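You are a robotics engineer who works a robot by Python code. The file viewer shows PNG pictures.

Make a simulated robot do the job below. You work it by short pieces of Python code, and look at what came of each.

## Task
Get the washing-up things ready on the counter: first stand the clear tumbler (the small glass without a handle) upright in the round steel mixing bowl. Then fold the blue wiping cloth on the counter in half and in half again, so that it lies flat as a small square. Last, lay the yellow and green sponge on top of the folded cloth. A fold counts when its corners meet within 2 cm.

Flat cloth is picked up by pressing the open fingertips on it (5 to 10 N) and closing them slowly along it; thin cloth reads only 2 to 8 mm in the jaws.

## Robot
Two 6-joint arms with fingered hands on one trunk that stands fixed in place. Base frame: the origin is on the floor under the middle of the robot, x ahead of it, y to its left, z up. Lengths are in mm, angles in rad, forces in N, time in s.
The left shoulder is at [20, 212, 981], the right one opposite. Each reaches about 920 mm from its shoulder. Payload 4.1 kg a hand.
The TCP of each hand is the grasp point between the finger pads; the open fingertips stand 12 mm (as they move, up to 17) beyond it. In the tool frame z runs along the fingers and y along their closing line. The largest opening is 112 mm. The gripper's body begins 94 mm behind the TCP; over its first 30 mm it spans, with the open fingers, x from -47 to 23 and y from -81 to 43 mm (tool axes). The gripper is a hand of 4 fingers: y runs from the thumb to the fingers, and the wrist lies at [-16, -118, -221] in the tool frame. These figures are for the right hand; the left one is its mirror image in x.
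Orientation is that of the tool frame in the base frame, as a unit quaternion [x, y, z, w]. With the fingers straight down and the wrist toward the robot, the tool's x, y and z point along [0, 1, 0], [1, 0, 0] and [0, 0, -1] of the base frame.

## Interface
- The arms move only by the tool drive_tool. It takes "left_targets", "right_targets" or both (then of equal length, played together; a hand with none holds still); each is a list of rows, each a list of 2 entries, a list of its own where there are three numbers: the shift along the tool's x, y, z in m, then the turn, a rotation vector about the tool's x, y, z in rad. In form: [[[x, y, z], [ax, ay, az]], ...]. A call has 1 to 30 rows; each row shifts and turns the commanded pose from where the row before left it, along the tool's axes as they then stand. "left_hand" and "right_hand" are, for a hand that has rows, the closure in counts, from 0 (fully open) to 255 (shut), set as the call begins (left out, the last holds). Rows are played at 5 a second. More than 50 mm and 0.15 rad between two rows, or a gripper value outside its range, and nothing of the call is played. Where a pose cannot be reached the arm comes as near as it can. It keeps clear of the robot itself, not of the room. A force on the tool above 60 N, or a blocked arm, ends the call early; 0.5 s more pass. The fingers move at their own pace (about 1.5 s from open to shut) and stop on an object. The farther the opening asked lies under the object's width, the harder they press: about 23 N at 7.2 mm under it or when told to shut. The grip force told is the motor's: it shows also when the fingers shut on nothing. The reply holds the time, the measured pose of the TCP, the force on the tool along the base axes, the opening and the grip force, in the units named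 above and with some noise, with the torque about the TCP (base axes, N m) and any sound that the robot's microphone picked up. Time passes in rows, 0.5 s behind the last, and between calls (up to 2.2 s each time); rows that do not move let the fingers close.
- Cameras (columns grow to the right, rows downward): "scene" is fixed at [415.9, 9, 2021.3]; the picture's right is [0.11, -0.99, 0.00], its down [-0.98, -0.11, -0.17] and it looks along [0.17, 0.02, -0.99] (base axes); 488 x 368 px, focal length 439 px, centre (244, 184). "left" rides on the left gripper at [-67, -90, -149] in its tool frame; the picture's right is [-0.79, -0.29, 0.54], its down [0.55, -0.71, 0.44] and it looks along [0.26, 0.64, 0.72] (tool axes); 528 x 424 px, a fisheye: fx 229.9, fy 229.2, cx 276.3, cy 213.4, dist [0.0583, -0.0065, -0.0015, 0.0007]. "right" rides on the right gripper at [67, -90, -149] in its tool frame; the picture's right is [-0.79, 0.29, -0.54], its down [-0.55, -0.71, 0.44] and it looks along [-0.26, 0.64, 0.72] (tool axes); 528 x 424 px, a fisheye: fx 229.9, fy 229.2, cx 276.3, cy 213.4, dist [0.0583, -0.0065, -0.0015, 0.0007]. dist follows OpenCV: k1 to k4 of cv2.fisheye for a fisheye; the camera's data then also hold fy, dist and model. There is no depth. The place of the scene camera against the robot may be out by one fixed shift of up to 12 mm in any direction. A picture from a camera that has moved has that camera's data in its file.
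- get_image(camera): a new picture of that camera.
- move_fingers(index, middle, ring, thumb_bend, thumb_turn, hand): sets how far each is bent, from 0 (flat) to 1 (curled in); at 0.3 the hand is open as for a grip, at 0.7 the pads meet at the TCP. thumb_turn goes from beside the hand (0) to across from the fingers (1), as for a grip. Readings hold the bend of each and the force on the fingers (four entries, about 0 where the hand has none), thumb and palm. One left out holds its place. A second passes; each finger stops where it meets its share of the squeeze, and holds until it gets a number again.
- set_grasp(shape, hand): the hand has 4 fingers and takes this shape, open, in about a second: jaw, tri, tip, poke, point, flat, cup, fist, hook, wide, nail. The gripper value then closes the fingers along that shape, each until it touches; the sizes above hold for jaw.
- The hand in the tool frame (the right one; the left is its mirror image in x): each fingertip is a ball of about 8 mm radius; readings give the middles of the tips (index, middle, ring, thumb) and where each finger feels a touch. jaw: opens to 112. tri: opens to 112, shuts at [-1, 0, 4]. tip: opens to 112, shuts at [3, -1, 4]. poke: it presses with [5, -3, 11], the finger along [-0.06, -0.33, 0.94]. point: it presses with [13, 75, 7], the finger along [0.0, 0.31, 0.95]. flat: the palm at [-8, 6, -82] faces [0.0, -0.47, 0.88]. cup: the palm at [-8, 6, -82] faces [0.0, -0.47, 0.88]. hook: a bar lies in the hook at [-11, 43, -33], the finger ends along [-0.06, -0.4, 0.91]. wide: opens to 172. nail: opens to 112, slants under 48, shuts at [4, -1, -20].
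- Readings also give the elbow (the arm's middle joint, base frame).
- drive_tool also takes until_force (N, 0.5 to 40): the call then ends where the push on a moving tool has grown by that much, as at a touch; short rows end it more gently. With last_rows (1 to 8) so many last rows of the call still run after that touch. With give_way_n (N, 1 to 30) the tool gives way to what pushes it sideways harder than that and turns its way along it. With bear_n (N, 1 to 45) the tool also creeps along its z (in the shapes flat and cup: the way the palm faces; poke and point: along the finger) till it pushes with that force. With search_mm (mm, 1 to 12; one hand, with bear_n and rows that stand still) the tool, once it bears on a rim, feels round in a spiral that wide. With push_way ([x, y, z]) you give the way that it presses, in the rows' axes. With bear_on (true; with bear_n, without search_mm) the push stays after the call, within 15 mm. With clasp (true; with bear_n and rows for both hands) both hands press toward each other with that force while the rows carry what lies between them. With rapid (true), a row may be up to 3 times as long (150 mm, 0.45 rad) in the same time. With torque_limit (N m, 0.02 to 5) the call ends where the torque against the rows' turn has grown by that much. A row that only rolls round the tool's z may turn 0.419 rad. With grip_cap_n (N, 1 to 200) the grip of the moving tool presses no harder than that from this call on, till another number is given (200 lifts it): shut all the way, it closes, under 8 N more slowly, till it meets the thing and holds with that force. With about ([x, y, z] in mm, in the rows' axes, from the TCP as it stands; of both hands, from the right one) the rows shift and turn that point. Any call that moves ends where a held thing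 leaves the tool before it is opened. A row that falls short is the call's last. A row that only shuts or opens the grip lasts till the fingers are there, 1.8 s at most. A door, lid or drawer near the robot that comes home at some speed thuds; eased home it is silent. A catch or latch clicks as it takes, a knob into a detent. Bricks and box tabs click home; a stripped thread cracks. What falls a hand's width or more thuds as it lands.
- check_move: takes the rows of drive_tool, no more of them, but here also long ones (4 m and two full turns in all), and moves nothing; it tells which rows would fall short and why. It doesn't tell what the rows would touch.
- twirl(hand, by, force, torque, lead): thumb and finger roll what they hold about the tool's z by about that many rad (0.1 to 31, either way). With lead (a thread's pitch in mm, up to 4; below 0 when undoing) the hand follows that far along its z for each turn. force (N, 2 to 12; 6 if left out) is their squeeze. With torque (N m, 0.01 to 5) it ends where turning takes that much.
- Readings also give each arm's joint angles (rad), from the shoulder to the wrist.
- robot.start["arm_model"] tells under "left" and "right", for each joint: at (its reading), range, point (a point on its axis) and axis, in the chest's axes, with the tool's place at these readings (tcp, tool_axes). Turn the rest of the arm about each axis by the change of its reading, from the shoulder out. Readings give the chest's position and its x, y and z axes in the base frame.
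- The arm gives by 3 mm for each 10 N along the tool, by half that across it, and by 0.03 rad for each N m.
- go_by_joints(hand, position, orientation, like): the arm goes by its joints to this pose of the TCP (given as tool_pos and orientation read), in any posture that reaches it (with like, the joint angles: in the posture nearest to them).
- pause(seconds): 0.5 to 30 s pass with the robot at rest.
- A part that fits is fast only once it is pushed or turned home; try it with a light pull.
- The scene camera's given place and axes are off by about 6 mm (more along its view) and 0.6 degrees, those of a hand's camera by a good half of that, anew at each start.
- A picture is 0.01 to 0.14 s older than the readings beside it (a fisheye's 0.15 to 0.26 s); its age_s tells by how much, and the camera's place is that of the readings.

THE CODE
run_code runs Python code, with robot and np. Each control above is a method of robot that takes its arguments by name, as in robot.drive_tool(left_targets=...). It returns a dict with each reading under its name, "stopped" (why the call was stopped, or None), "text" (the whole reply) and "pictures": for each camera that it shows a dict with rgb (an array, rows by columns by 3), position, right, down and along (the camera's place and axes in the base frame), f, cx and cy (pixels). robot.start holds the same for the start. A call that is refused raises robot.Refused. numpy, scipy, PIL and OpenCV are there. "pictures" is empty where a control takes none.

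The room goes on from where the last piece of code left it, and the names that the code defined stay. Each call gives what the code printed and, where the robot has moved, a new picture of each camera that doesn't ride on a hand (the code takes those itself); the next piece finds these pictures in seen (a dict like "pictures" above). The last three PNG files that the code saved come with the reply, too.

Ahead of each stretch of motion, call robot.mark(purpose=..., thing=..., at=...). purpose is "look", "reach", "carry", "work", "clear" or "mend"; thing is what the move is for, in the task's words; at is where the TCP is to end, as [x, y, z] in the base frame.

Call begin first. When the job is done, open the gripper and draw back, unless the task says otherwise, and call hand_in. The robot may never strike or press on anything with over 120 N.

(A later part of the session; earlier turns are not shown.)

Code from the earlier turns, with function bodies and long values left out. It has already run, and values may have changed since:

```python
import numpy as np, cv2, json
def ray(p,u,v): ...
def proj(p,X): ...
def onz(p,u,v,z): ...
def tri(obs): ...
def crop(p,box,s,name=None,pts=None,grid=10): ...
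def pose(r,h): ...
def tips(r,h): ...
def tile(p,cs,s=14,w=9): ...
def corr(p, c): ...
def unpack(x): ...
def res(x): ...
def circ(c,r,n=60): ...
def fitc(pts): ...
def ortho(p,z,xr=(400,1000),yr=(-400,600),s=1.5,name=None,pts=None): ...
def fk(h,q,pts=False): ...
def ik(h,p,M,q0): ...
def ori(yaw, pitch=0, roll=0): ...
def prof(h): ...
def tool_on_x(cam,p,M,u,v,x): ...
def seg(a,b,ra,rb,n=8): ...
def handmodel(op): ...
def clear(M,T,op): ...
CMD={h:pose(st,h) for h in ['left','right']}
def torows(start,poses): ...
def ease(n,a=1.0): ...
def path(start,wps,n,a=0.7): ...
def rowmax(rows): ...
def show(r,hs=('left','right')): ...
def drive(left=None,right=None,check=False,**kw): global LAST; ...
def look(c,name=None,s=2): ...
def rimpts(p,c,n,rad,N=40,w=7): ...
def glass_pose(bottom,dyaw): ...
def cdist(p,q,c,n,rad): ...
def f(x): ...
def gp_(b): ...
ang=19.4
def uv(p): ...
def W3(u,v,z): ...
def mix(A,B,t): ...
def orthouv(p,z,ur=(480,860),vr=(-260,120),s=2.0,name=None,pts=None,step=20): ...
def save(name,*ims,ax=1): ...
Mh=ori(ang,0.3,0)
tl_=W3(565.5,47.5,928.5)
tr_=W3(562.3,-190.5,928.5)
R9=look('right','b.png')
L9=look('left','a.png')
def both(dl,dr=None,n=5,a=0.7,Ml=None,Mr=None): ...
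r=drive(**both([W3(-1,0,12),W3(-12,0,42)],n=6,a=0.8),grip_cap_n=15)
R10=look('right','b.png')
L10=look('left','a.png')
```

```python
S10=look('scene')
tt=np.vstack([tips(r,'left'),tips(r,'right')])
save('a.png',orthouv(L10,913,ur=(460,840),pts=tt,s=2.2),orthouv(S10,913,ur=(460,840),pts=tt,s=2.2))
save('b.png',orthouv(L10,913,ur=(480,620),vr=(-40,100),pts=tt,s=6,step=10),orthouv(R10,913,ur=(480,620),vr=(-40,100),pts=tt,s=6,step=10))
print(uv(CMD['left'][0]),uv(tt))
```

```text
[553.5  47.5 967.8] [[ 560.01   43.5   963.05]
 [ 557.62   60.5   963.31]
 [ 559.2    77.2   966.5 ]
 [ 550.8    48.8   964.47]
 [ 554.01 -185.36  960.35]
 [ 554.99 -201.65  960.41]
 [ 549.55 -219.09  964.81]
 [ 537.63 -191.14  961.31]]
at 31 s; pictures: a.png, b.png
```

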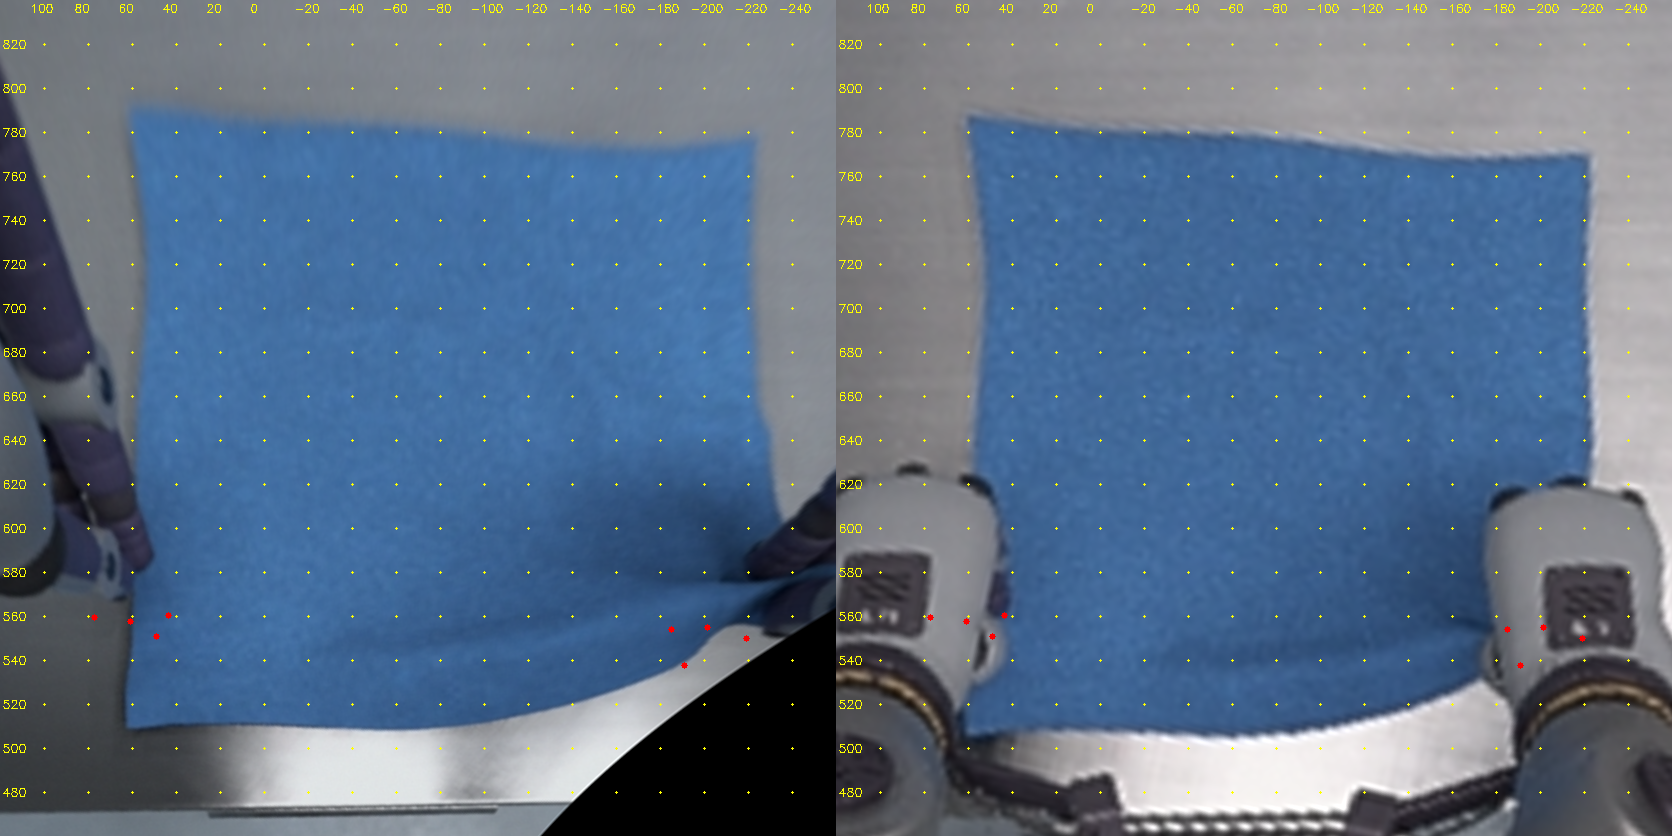

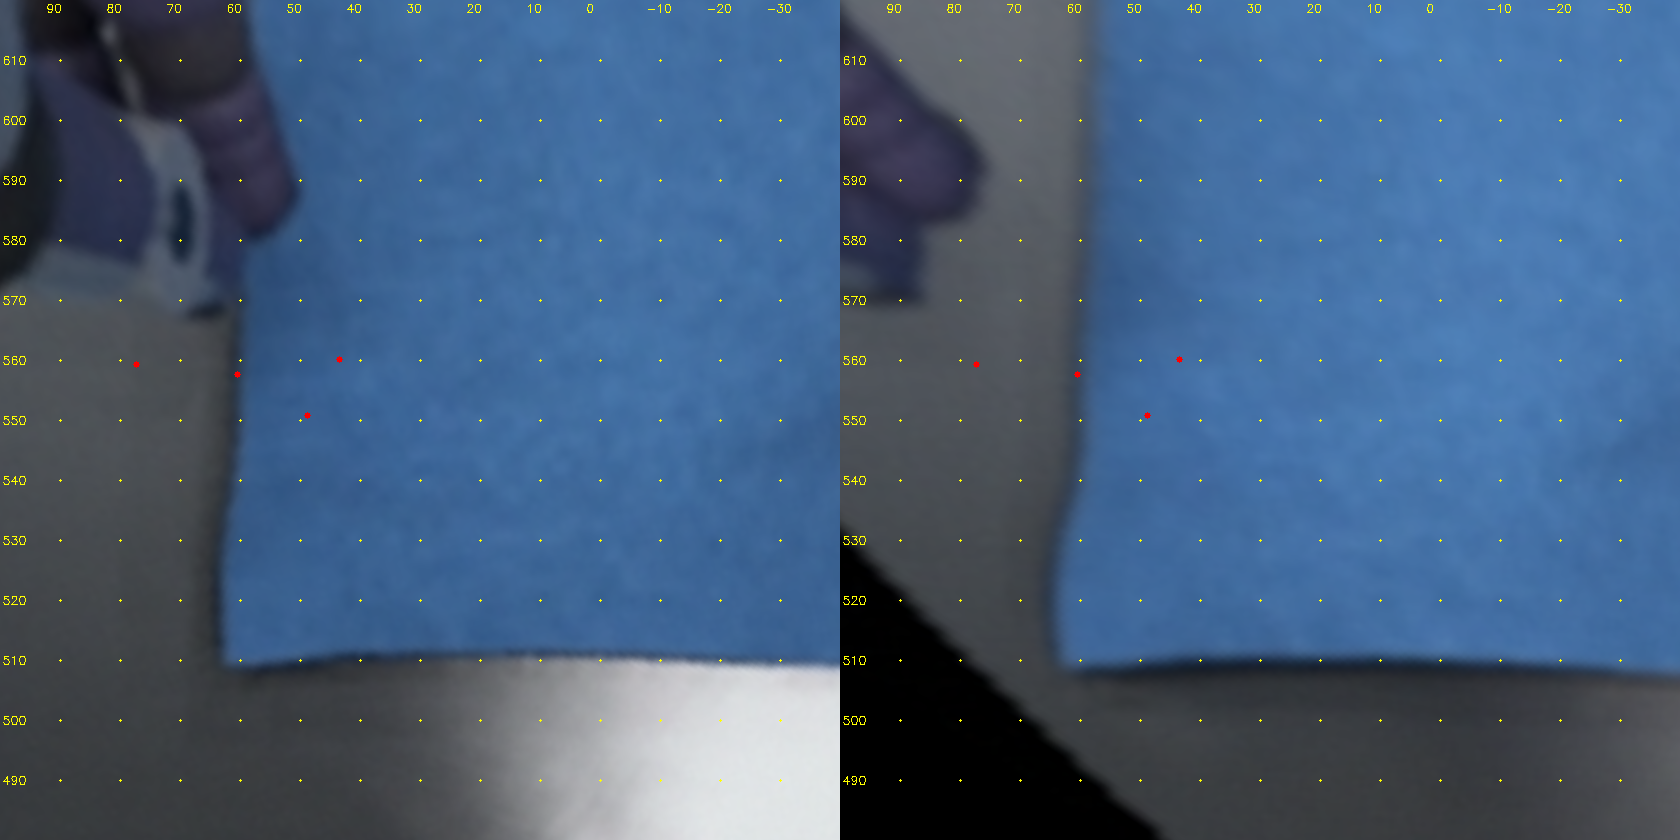

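```python
tl_=W3(546,37,927.5)
robot.mark(purpose='mend',thing='blue wiping cloth',at=tl_.round().tolist())
r=drive(left=path(CMD['left'],[(tl_+[0,0,14],Mh),(tl_,Mh)],6,a=0.8),left_hand=146)
r=drive(left=[CMD['left']]*5,bear_n=7)
La=look('left')
r=drive(left=[CMD['left']]*10,bear_n=7,left_hand=255,grip_cap_n=7)
show(r,['right'])
R11=look('right','b.png');L11=look('left','a.png')
save('c.png',crop(La,(230,200,350,330),6),crop(L11,(230,200,350,330),6),crop(R11,(10,70,88,154),10)[:780])
```

```text
left rows 6 max [10.12  0.  ]
t 33.1 stopped None
left pos [503.6, 217.4, 926.0] cmd [502.7 216.3 927.5] angerr 0.18 F [0.7, -0.4, 1.5] T [-0.01, 0.0, -0.01] w 47.8 grip 0.1 ff [0.0, 0.0, 0.0, 0.1, 0.1, 0.1]
    tips [[-9.5, 31.1, 5.3], [10.8, 32.2, 4.5], [31.0, 31.7, -0.2], [-0.2, -32.6, 3.2]] bend [0.53, 0.53, 0.53, 0.53, 1.0] q [-0.176, 0.307, 0.0, 2.309, -1.71, 0.593, 1.95]
   left joints allow a turn about the tool's z of [0.524, -1.047]
left rows 5 max [0. 0.]
t 34.6 stopped None
left pos [504.7, 217.8, 925.5] cmd [502.7 216.3 927.5] angerr 0.33 F [-1.5, -0.1, 7.5] T [0.01, 0.04, 0.04] w 47.4 grip 0.1 ff [0.0, 0.0, 0.0, 0.0, 0.0, 0.0]
    tips [[-9.6, 30.9, 4.4], [10.8, 31.4, 3.9], [31.0, 31.7, -0.2], [-0.2, -32.6, 3.2]] bend [0.53, 0.53, 0.53, 0.53, 1.0] q [-0.173, 0.311, 0.0, 2.311, -1.724, 0.595, 1.962]
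   left_mean force [-0.78, -0.36, 5.82]
   right_mean force [0.04, -0.06, 0.26]
   left joints allow a turn about the tool's z of [0.524, -1.047]
left rows 10 max [0. 0.]
t 37.9 stopped None
left pos [504.4, 218.1, 925.7] cmd [502.7 216.3 927.5] angerr 0.43 F [-0.5, -1.4, 7.2] T [-0.06, 0.03, 0.03] w 0.0 grip 6.8 ff [0.0, 0.0, 0.0, 0.0, 0.0, 0.0]
    tips [[-5.8, 5.8, 5.1], [11.2, 4.7, 4.0], [27.7, 0.2, -0.4], [-0.2, -12.7, 3.5]] bend [0.7, 0.71, 0.72, 0.69, 1.0] q [-0.175, 0.311, 0.0, 2.309, -1.721, 0.593, 1.957]
   left_mean force [0.14, -0.21, 7.24]
   right_mean force [-0.2, -0.04, 0.05]
   left joints allow a turn about the tool's z of [0.524, -1.047]
t 37.9 stopped None
right pos [581.8, 2.4, 965.0] cmd [582.3   3.1 966.6] angerr 0.26 F [-0.6, 0.0, -0.3] T [0.02, -0.01, -0.03] w 0.0 grip 14.5 ff [0.0, 0.0, 0.0, 0.1, 0.0, 0.0]
    tips [[5.5, 4.4, 4.9], [-10.8, 5.3, 4.8], [-28.2, -0.2, 0.3], [0.8, -12.1, 3.4]] bend [0.69, 0.71, 0.72, 0.69, 1.0] q [-0.517, 0.623, 0.0, 1.761, -0.995, 0.433, 0.922]
   left_mean force [0.14, -0.21, 7.24]
   right_mean force [-0.2, -0.04, 0.05]
   left joints allow a turn about the tool's z of [0.524, -1.047]
at 40 s; pictures: scene, b.png, a.png
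```

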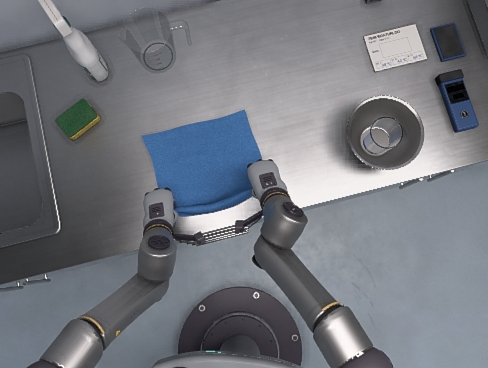

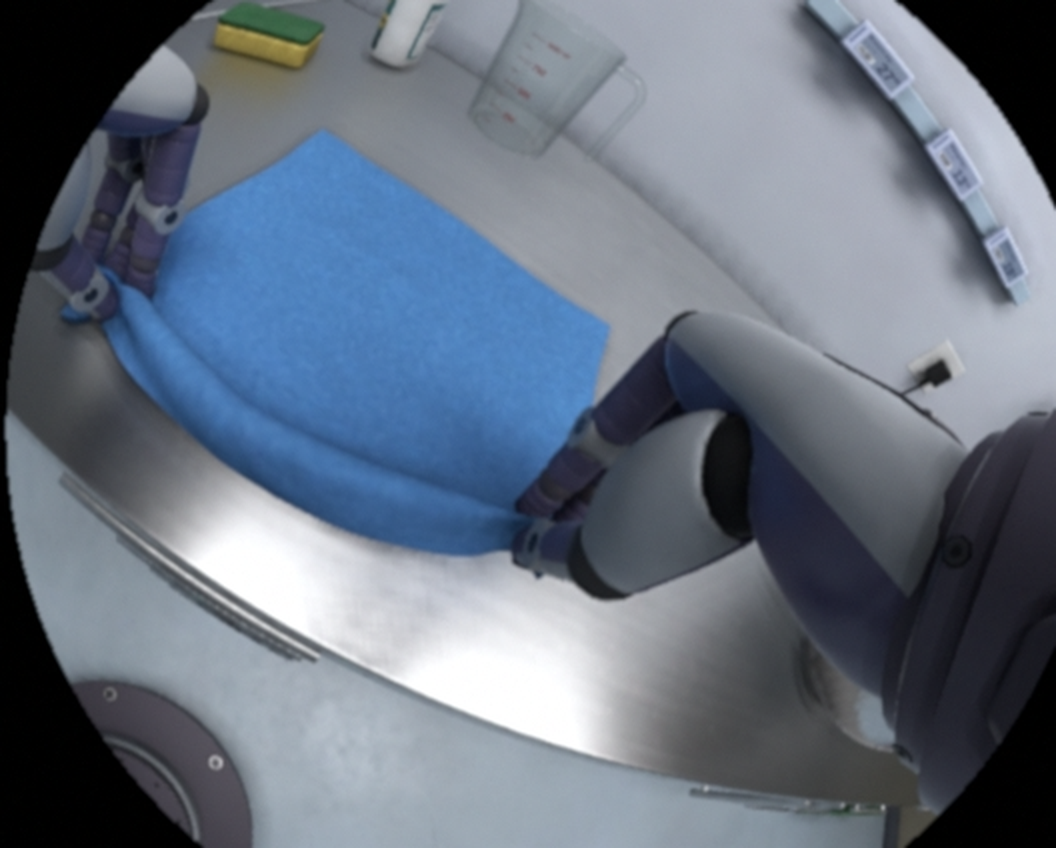

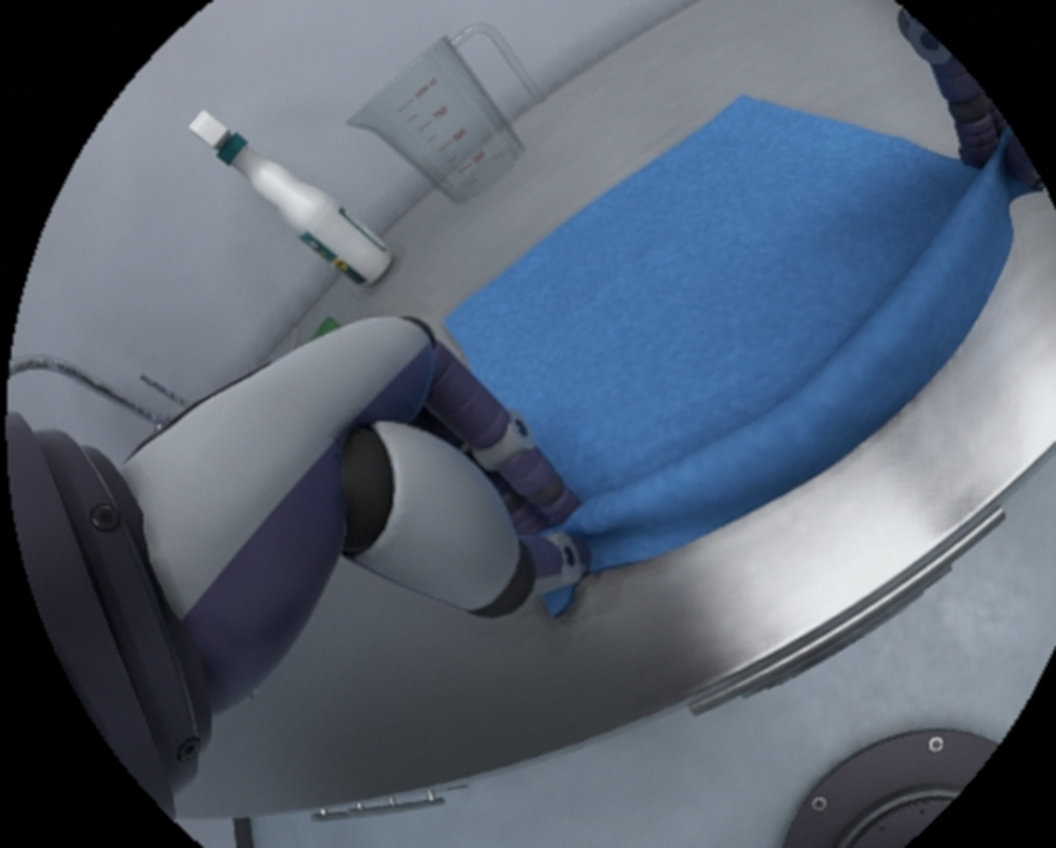

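```python
CMD['left']=(np.array([*CMD['left'][0][:2],r['left_tool_pos'][2]-1.5]),CMD['left'][1])
r=drive(left=path(CMD['left'],[(W3(545,37,936),Mh),(W3(541,40,966),Mh)],6,a=0.8),grip_cap_n=11)
R12=look('right','b.png');L12=look('left','a.png');S12=look('scene')
tt=np.vstack([tips(r,'left'),tips(r,'right')])
save('c.png',orthouv(L12,913,ur=(460,840),pts=tt,s=2.2),orthouv(S12,913,ur=(460,840),pts=tt,s=2.2))
```

```text
left rows 6 max [9.86 0.  ]
t 43.8 stopped None
left pos [498.3, 219.0, 965.0] cmd [497.  217.4 966. ] angerr 0.32 F [0.1, 0.3, -0.1] T [0.03, -0.01, 0.0] w 0.0 grip 11.1 ff [0.0, 0.0, 0.0, 0.1, 0.0, 0.1]
    tips [[-5.8, 5.8, 5.1], [10.8, 4.6, 4.5], [27.7, 0.2, -0.4], [0.1, -11.8, 4.5]] bend [0.69, 0.71, 0.72, 0.69, 1.0] q [-0.25, 0.237, 0.0, 2.267, -1.489, 0.63, 1.752]
   left joints allow a turn about the tool's z of [0.524, -2.094]
at 46 s; pictures: scene, b.png, a.png, c.png
```

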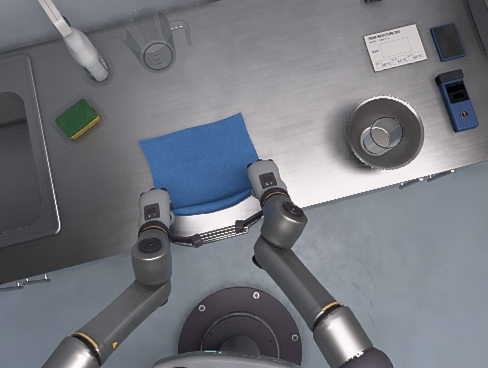

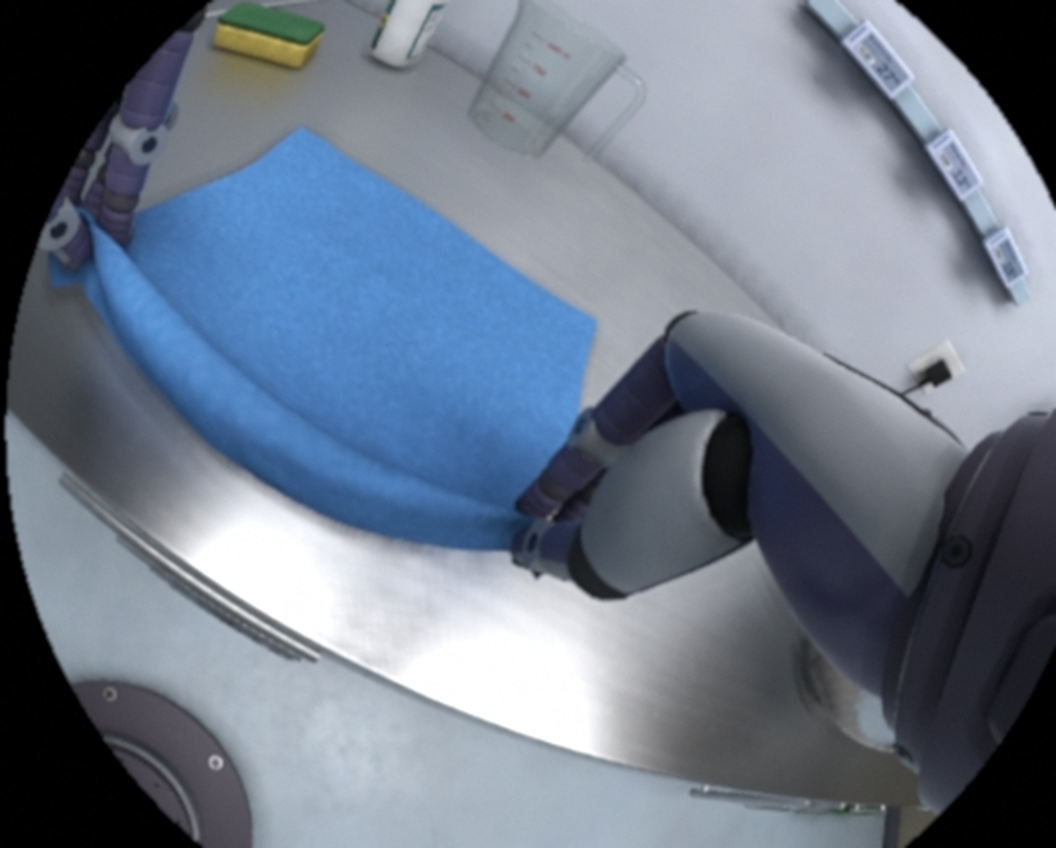

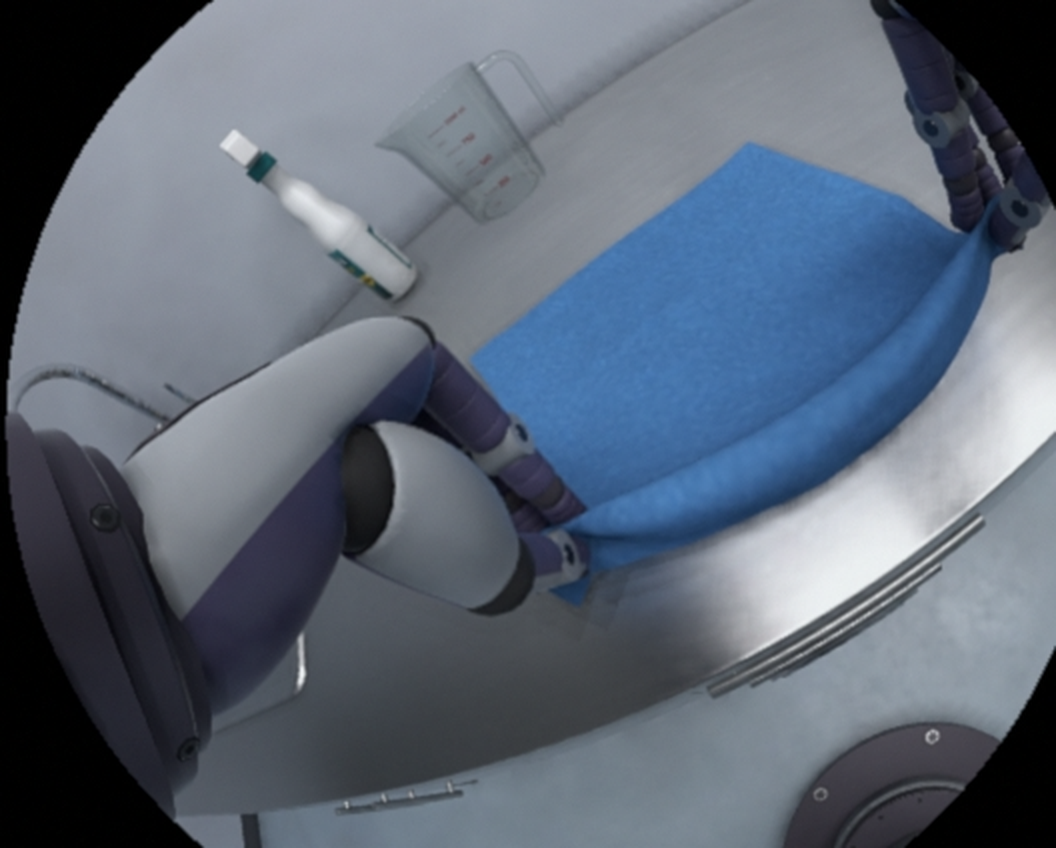

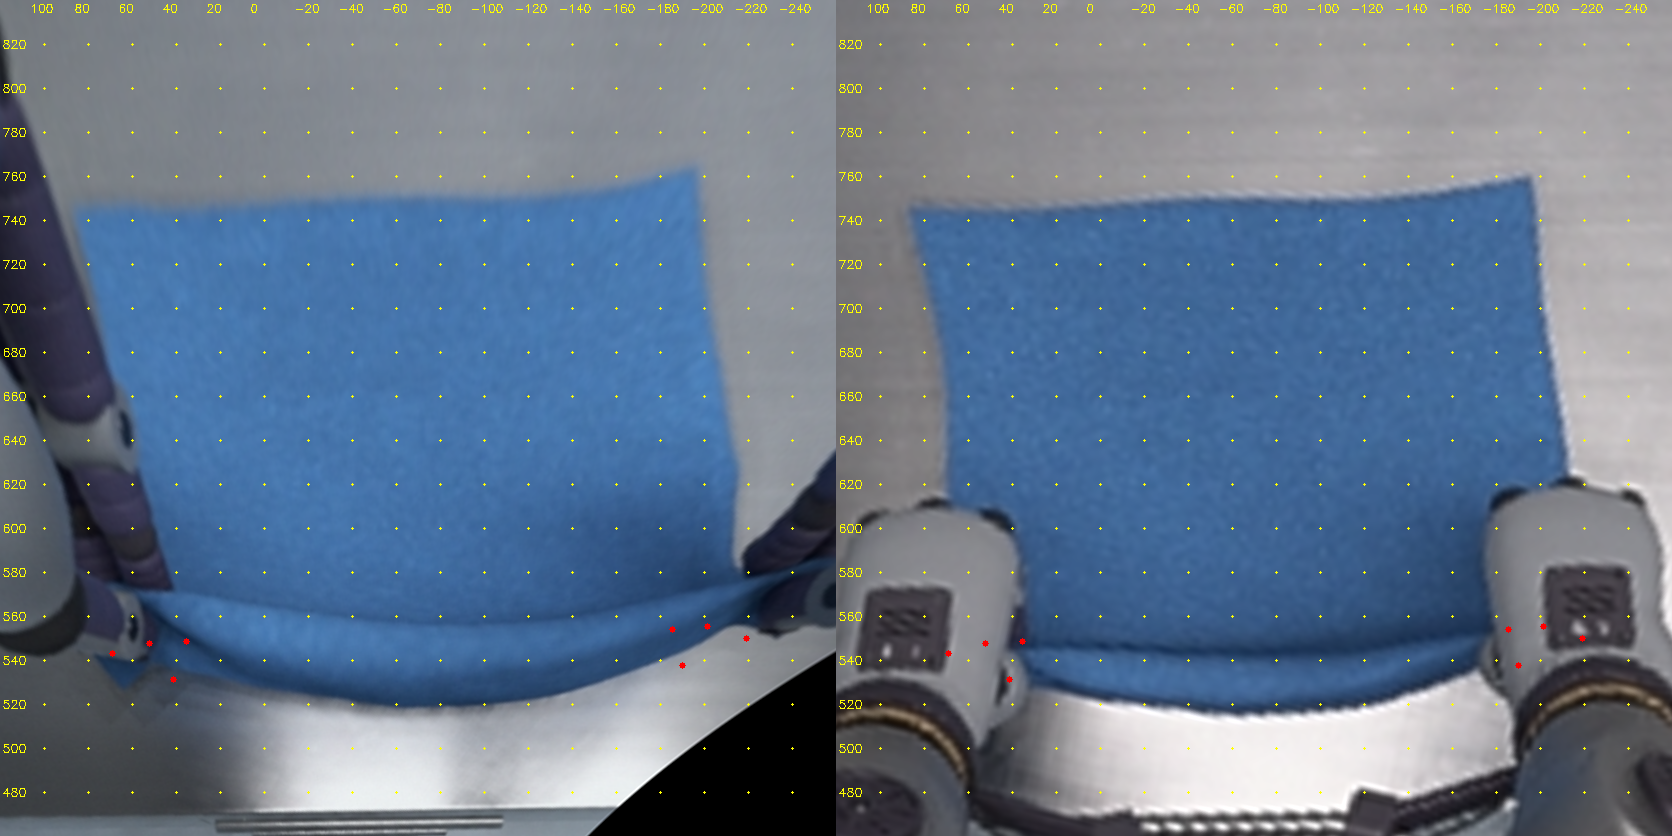

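```python
el,er=W3(476,54,972),W3(470,-180,973)
robot.mark(purpose='work',thing='blue wiping cloth',at=er.round().tolist())
pl=path(CMD['left'],[(el,Mh)],8,a=0.8);pr_=path(CMD['right'],[(er,Mh)],8,a=0.8)
rc=drive(left=pl,right=pr_,check=True)
if 'every row is in reach' in rc['text']:
    r=drive(left=pl,right=pr_)
    R13=look('right','b.png');L13=look('left','a.png');S13=look('scene')
    tt=np.vstack([tips(r,'left'),tips(r,'right')])
    save('c.png',orthouv(L13,913,ur=(400,780),pts=tt,s=2.2),orthouv(S13,913,ur=(400,780),pts=tt,s=2.2))
```

```text
left rows 8 max [11.89  0.  ]
right rows 8 max [14.47  0.  ]
every row is in reach
left fingertips at the last pose, as now bent (base frame): [[439.0, 206.0, 966.0], [433.0, 222.0, 966.0], [423.0, 237.0, 971.0], [421.0, 206.0, 967.0]]
right fingertips at the last pose, as now bent (base frame): [[506.0, -7.0, 967.0], [511.0, -23.0, 967.0], [512.0, -40.0, 972.0], [491.0, -17.0, 968.0]]
left rows 8 max [11.89  0.  ]
right rows 8 max [14.47  0.  ]
t 49.1 stopped None
left pos [432.8, 210.2, 971.1] cmd [431. 209. 972.] angerr 0.22 F [-0.3, -0.2, 0.2] T [0.01, -0.02, -0.03] w 0.0 grip 10.9 ff [0.0, 0.1, 0.1, 0.0, 0.1, 0.1]
    tips [[-5.8, 5.8, 5.1], [10.8, 4.6, 4.5], [27.7, 0.2, -0.4], [0.1, -11.8, 4.5]] bend [0.69, 0.71, 0.72, 0.69, 1.0] q [-0.335, 0.094, 0.0, 2.457, -1.485, 0.677, 1.836]
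right pos [502.3, -13.7, 972.6] cmd [503.1 -13.7 973. ] angerr 0.22 F [0.9, 0.3, 0.5] T [0.0, -0.01, 0.04] w 0.0 grip 15.1 ff [0.0, 0.1, 0.0, 0.1, 0.0, 0.0]
    tips [[5.5, 4.4, 4.9], [-10.8, 5.3, 4.8], [-28.2, -0.2, 0.3], [0.8, -12.1, 3.4]] bend [0.69, 0.71, 0.72, 0.69, 1.0] q [-0.546, 0.429, 0.0, 2.093, -1.265, 0.393, 1.243]
   left joints allow a turn about the tool's z of [0.524, -1.92]
   right joints allow a turn about the tool's z of [1.047, -0.175]
at 52 s; pictures: scene, b.png, a.png, c.png
```

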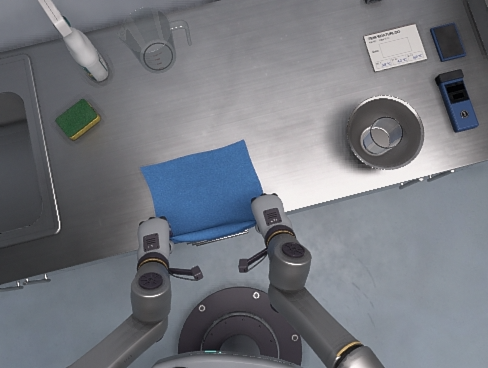

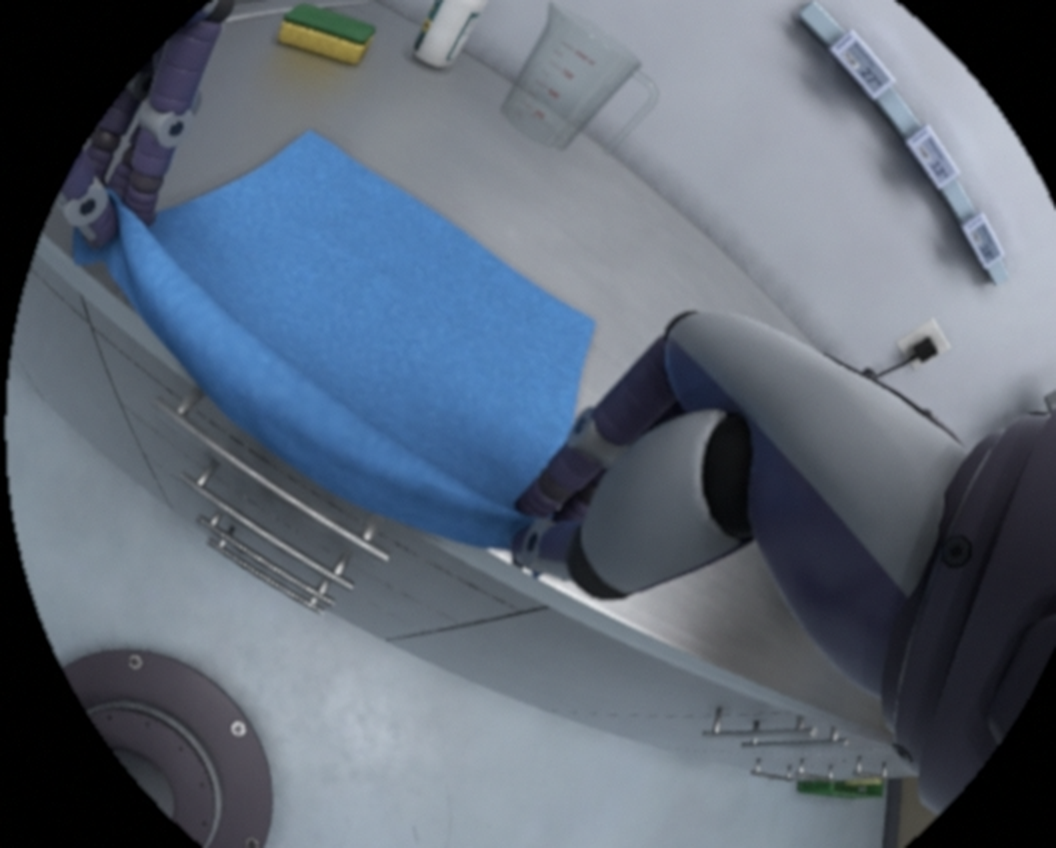

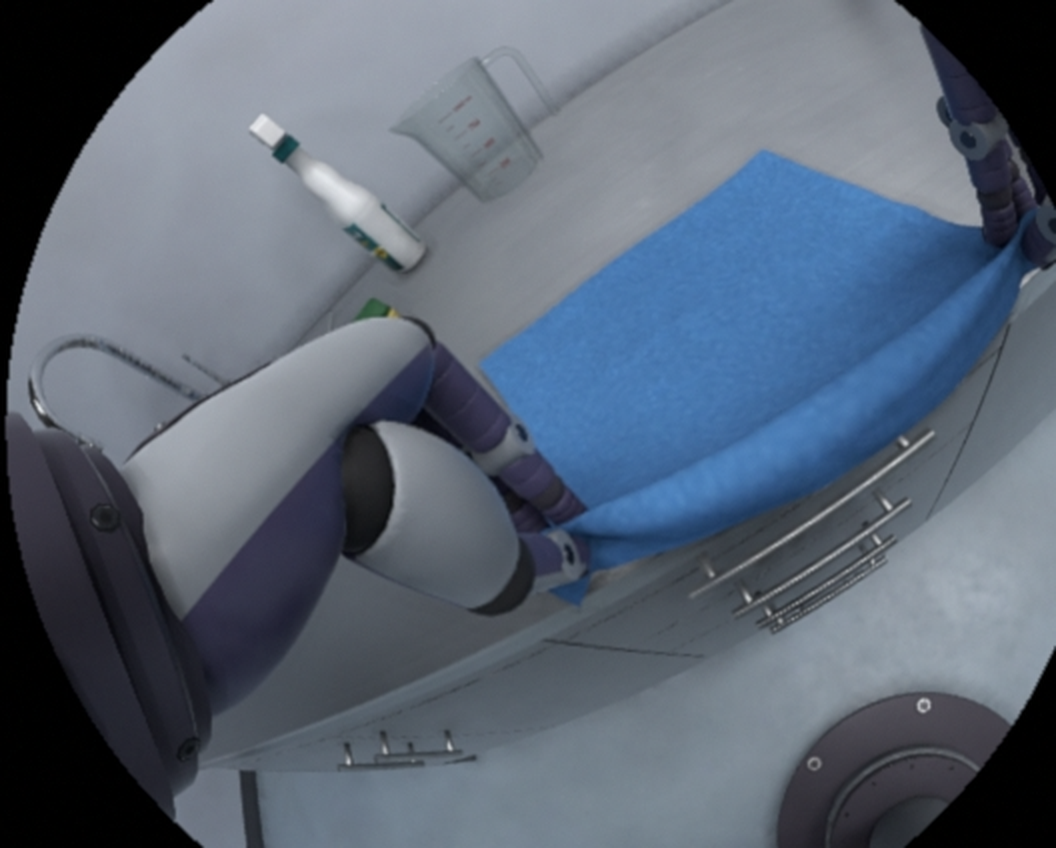

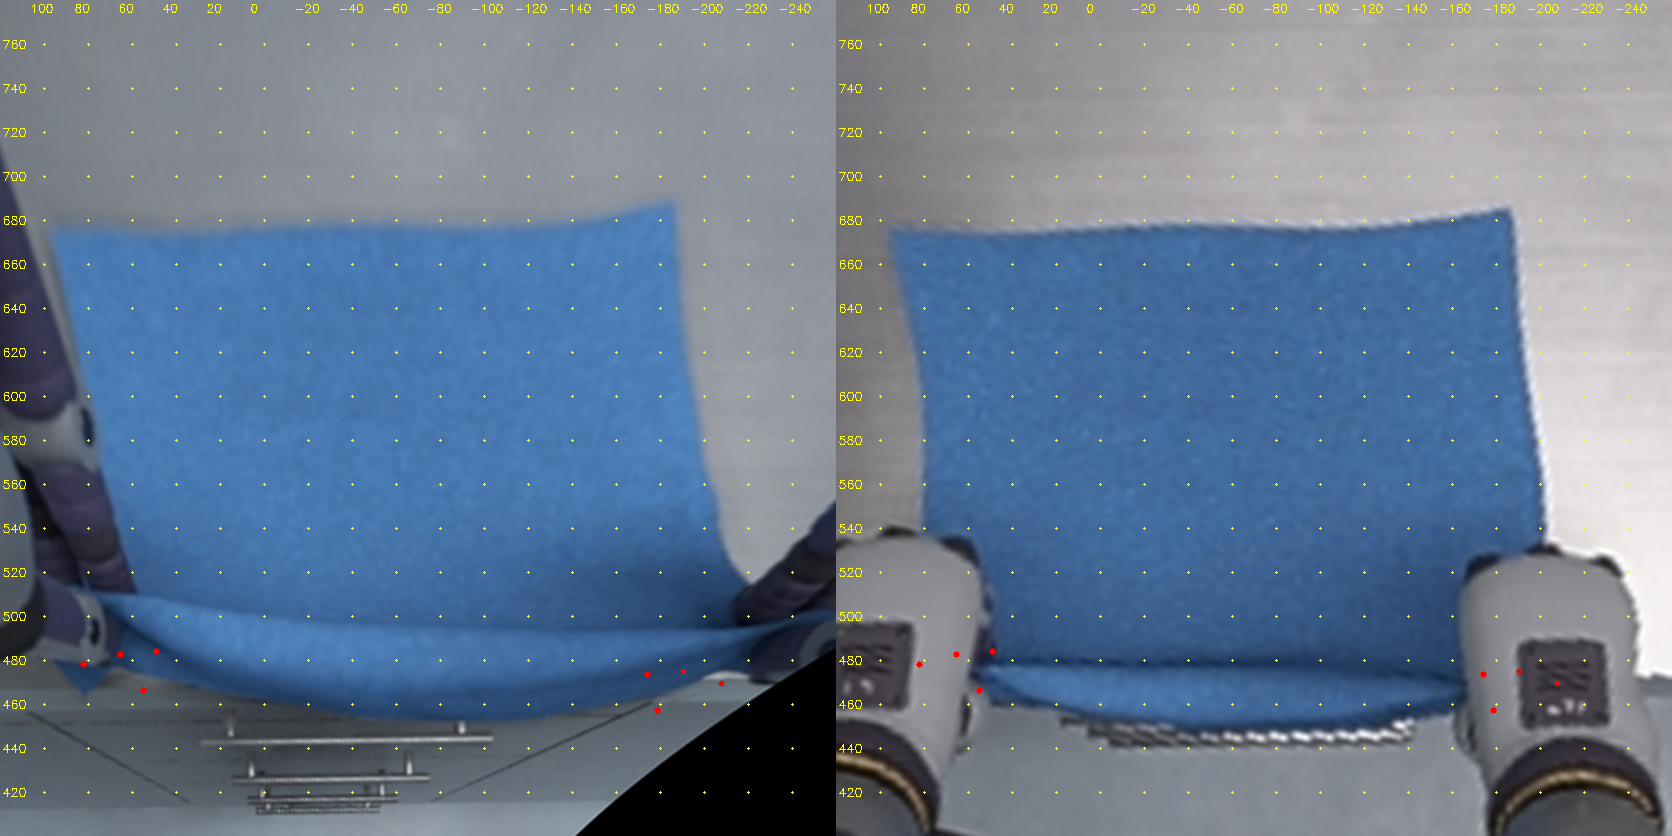

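```python
Mf=ori(ang+2.3,-4,0)
wl=[(W3(499,57,989),Mh),(W3(537,61,993),mix(Mh,Mf,.4)),(W3(580,65,976),mix(Mh,Mf,.8)),(W3(616,67.5,943),Mf)]
wr=[(W3(498,-177,995),Mh),(W3(546,-173.5,1002),mix(Mh,Mf,.4)),(W3(596,-170,981),mix(Mh,Mf,.8)),(W3(637,-168,943),Mf)]
pl=path(CMD['left'],wl,16,a=0.7);pr_=path(CMD['right'],wr,16,a=0.7)
print([round(float(np.linalg.norm(a[0]-b[0])),0) for a,b in zip(pl,pr_)])
rc=drive(left=pl,right=pr_,check=True)
if 'every row is in reach' in rc['text']:
    robot.mark(purpose='work',thing='blue wiping cloth',at=wr[-1][0].round().tolist())
    r=drive(left=pl,right=pr_)
    R14=look('right','b.png');L14=look('left','a.png');S14=look('scene')
    tt=np.vstack([tips(r,'left'),tips(r,'right')])
    save('c.png',orthouv(L14,913,ur=(400,780),pts=tt,s=2.2),orthouv(S14,913,ur=(400,780),pts=tt,s=2.2))
```

```text
[234.0, 234.0, 234.0, 234.0, 234.0, 235.0, 235.0, 235.0, 235.0, 236.0, 236.0, 236.0, 236.0, 236.0, 236.0, 236.0]
left rows 16 max [14.57  0.01]
right rows 16 max [17.33  0.01]
every row is in reach
left fingertips at the last pose, as now bent (base frame): [[566.0, 266.0, 936.0], [560.0, 282.0, 936.0], [549.0, 296.0, 942.0], [548.0, 265.0, 939.0]]
right fingertips at the last pose, as now bent (base frame): [[658.0, 61.0, 936.0], [664.0, 44.0, 936.0], [667.0, 27.0, 942.0], [645.0, 50.0, 939.0]]
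left rows 16 max [14.57  0.01]
right rows 16 max [17.33  0.01]
t 58.5 stopped None
left pos [559.7, 269.3, 942.3] cmd [558.6 268.3 943. ] angerr 0.22 F [0.6, -0.4, -0.1] T [0.01, -0.01, -0.03] w 0.0 grip 11.1 ff [0.1, 0.1, 0.0, 0.0, 0.0, 0.0]
    tips [[-5.8, 5.8, 5.1], [10.8, 4.6, 4.5], [27.7, 0.2, -0.4], [0.1, -11.8, 4.5]] bend [0.69, 0.71, 0.72, 0.69, 1.0] q [-0.115, 0.394, 0.0, 1.993, -1.274, 0.592, 1.447]
right pos [656.7, 53.9, 941.6] cmd [656.6  53.1 943. ] angerr 0.28 F [0.1, 0.4, -0.8] T [0.04, 0.0, 0.04] w 0.0 grip 14.9 ff [0.0, 0.0, 0.0, 0.0, 0.0, 0.0]
    tips [[5.5, 4.4, 4.9], [-11.4, 4.0, 4.8], [-28.2, -0.2, 0.3], [0.8, -12.1, 3.4]] bend [0.69, 0.71, 0.72, 0.69, 1.0] q [-0.539, 0.962, 0.0, 1.126, -0.559, 0.709, 0.429]
   left joints allow a turn about the tool's z of [0.349, -1.222]
   right joints allow a turn about the tool's z of [0.698, -0.698]
at 61 s; pictures: scene, b.png, a.png, c.png
```

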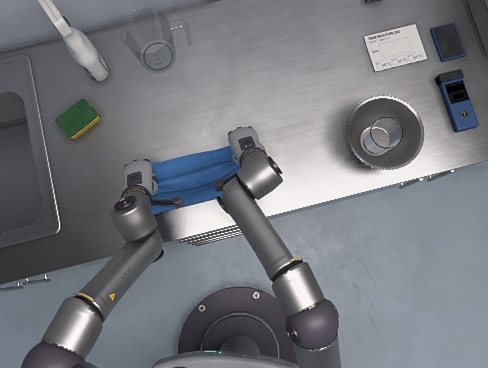

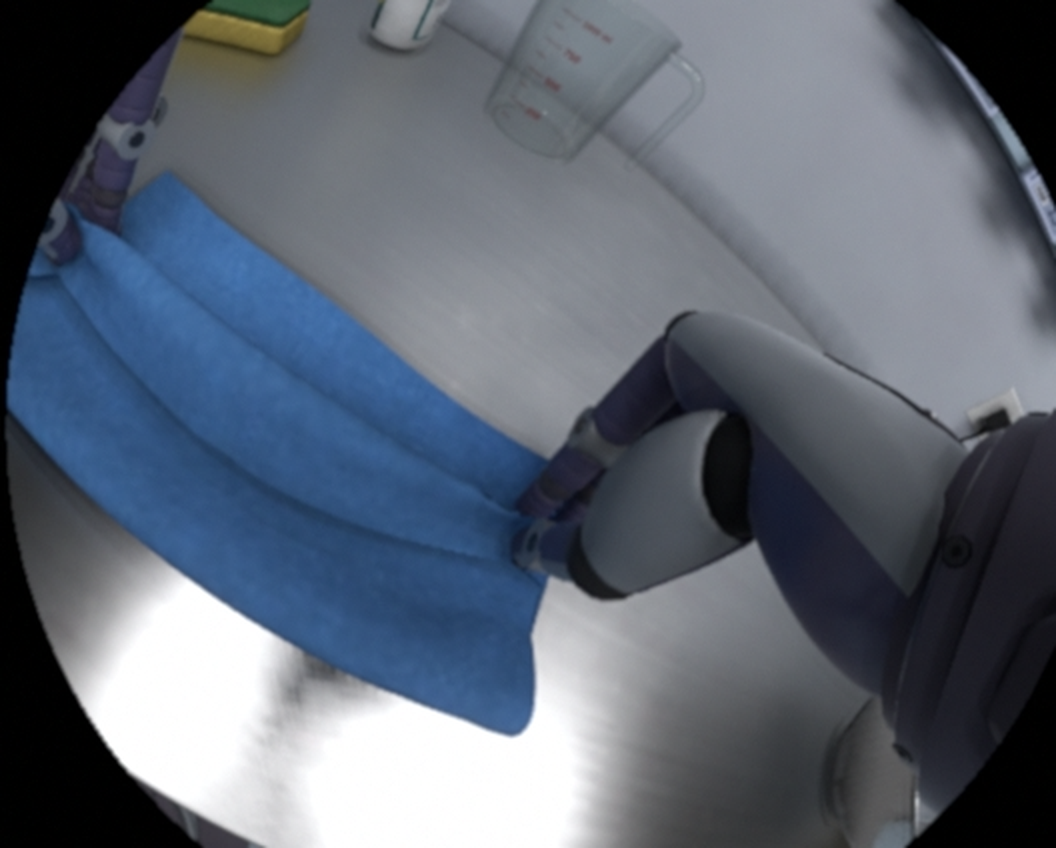

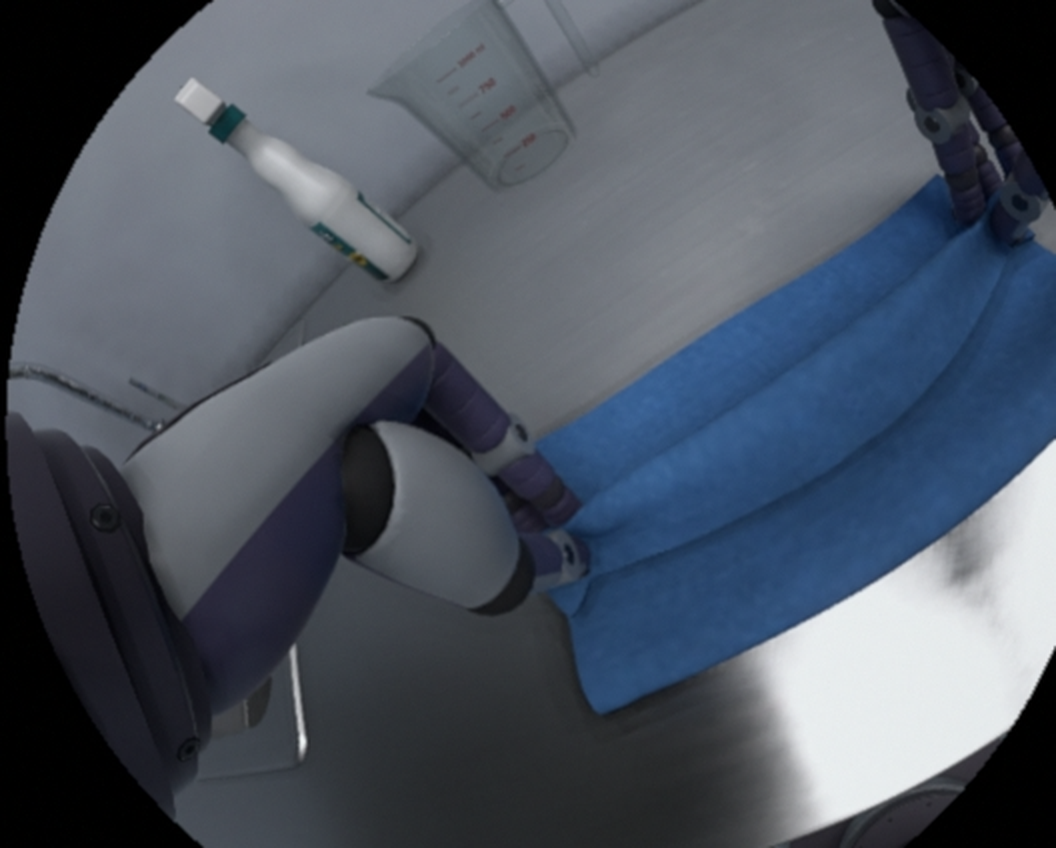

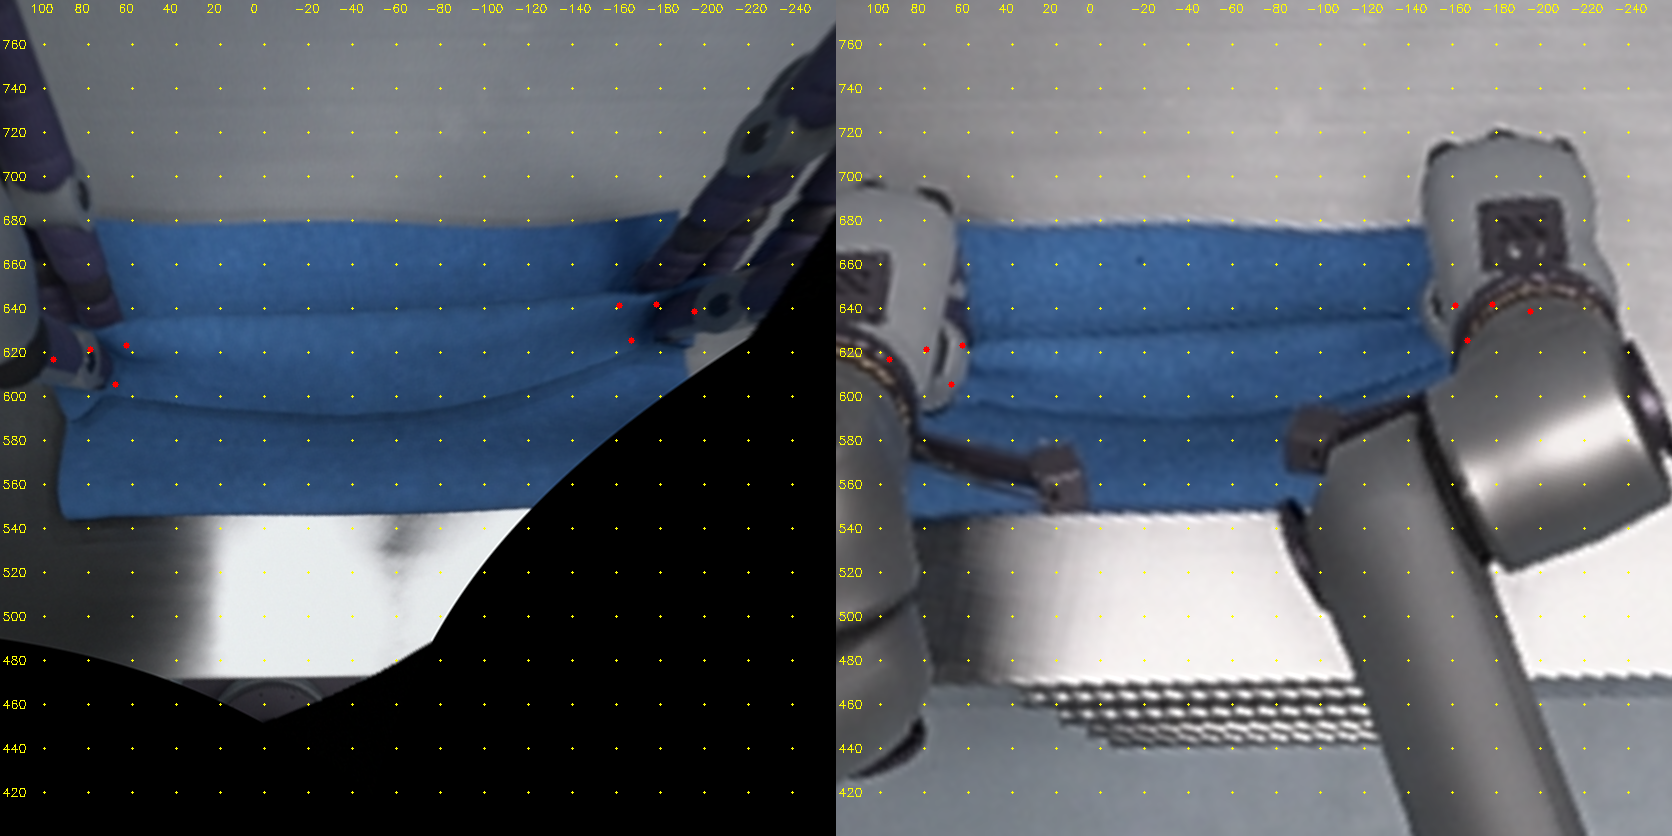

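```python
Mo=ori(ang+2.3,4,0)
U2=W3(np.cos(np.radians(2.3)),np.sin(np.radians(2.3)),0)
robot.mark(purpose='work',thing='blue wiping cloth',at=(CMD['right'][0]+60*U2).round().tolist())
r=drive(**both([24*U2+[0,0,-1]],n=4,a=0.4,Ml=Mo,Mr=Mo),left_hand=150,right_hand=150)
R15=look('right','b.png');L15=look('left','a.png');S15=look('scene')
tt=np.vstack([tips(r,'left'),tips(r,'right')])
save('c.png',orthouv(L15,918,ur=(460,780),pts=tt,s=2.2),orthouv(R15,918,ur=(460,780),pts=tt,s=2.2))
```

```text
left rows 4 max [7.   0.04]
right rows 4 max [7.   0.04]
t 62.3 stopped None
left pos [582.3, 278.3, 941.2] cmd [580.9 277.2 942. ] angerr 0.05 F [-0.5, -0.8, 0.2] T [0.0, -0.01, 0.02] w 44.7 grip 0.1 ff [0.0, 0.0, 0.0, 0.0, 0.0, 0.0]
    tips [[-8.9, 30.0, 4.0], [11.1, 30.6, 5.2], [30.9, 31.5, 0.0], [-0.8, -32.4, 2.7]] bend [0.54, 0.54, 0.54, 0.55, 1.0] q [-0.049, 0.403, 0.0, 2.054, -1.681, 0.546, 1.784]
right pos [677.7, 62.4, 940.9] cmd [678.9  62.  942. ] angerr 0.34 F [0.8, 0.5, -0.5] T [-0.03, 0.0, -0.03] w 45.5 grip 0.0 ff [0.1, 0.0, 0.0, 0.1, 0.0, 0.0]
    tips [[9.5, 31.0, 4.8], [-10.9, 29.9, 4.3], [-30.7, 30.8, -0.4], [-0.1, -31.2, 4.3]] bend [0.53, 0.54, 0.54, 0.54, 1.0] q [-0.52, 0.942, 0.0, 1.248, -0.752, 0.501, 0.607]
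   left joints allow a turn about the tool's z of [0.349, -1.222]
   right joints allow a turn about the tool's z of [0.873, 0.0]
at 62 s; pictures: scene, b.png, a.png, c.png
```

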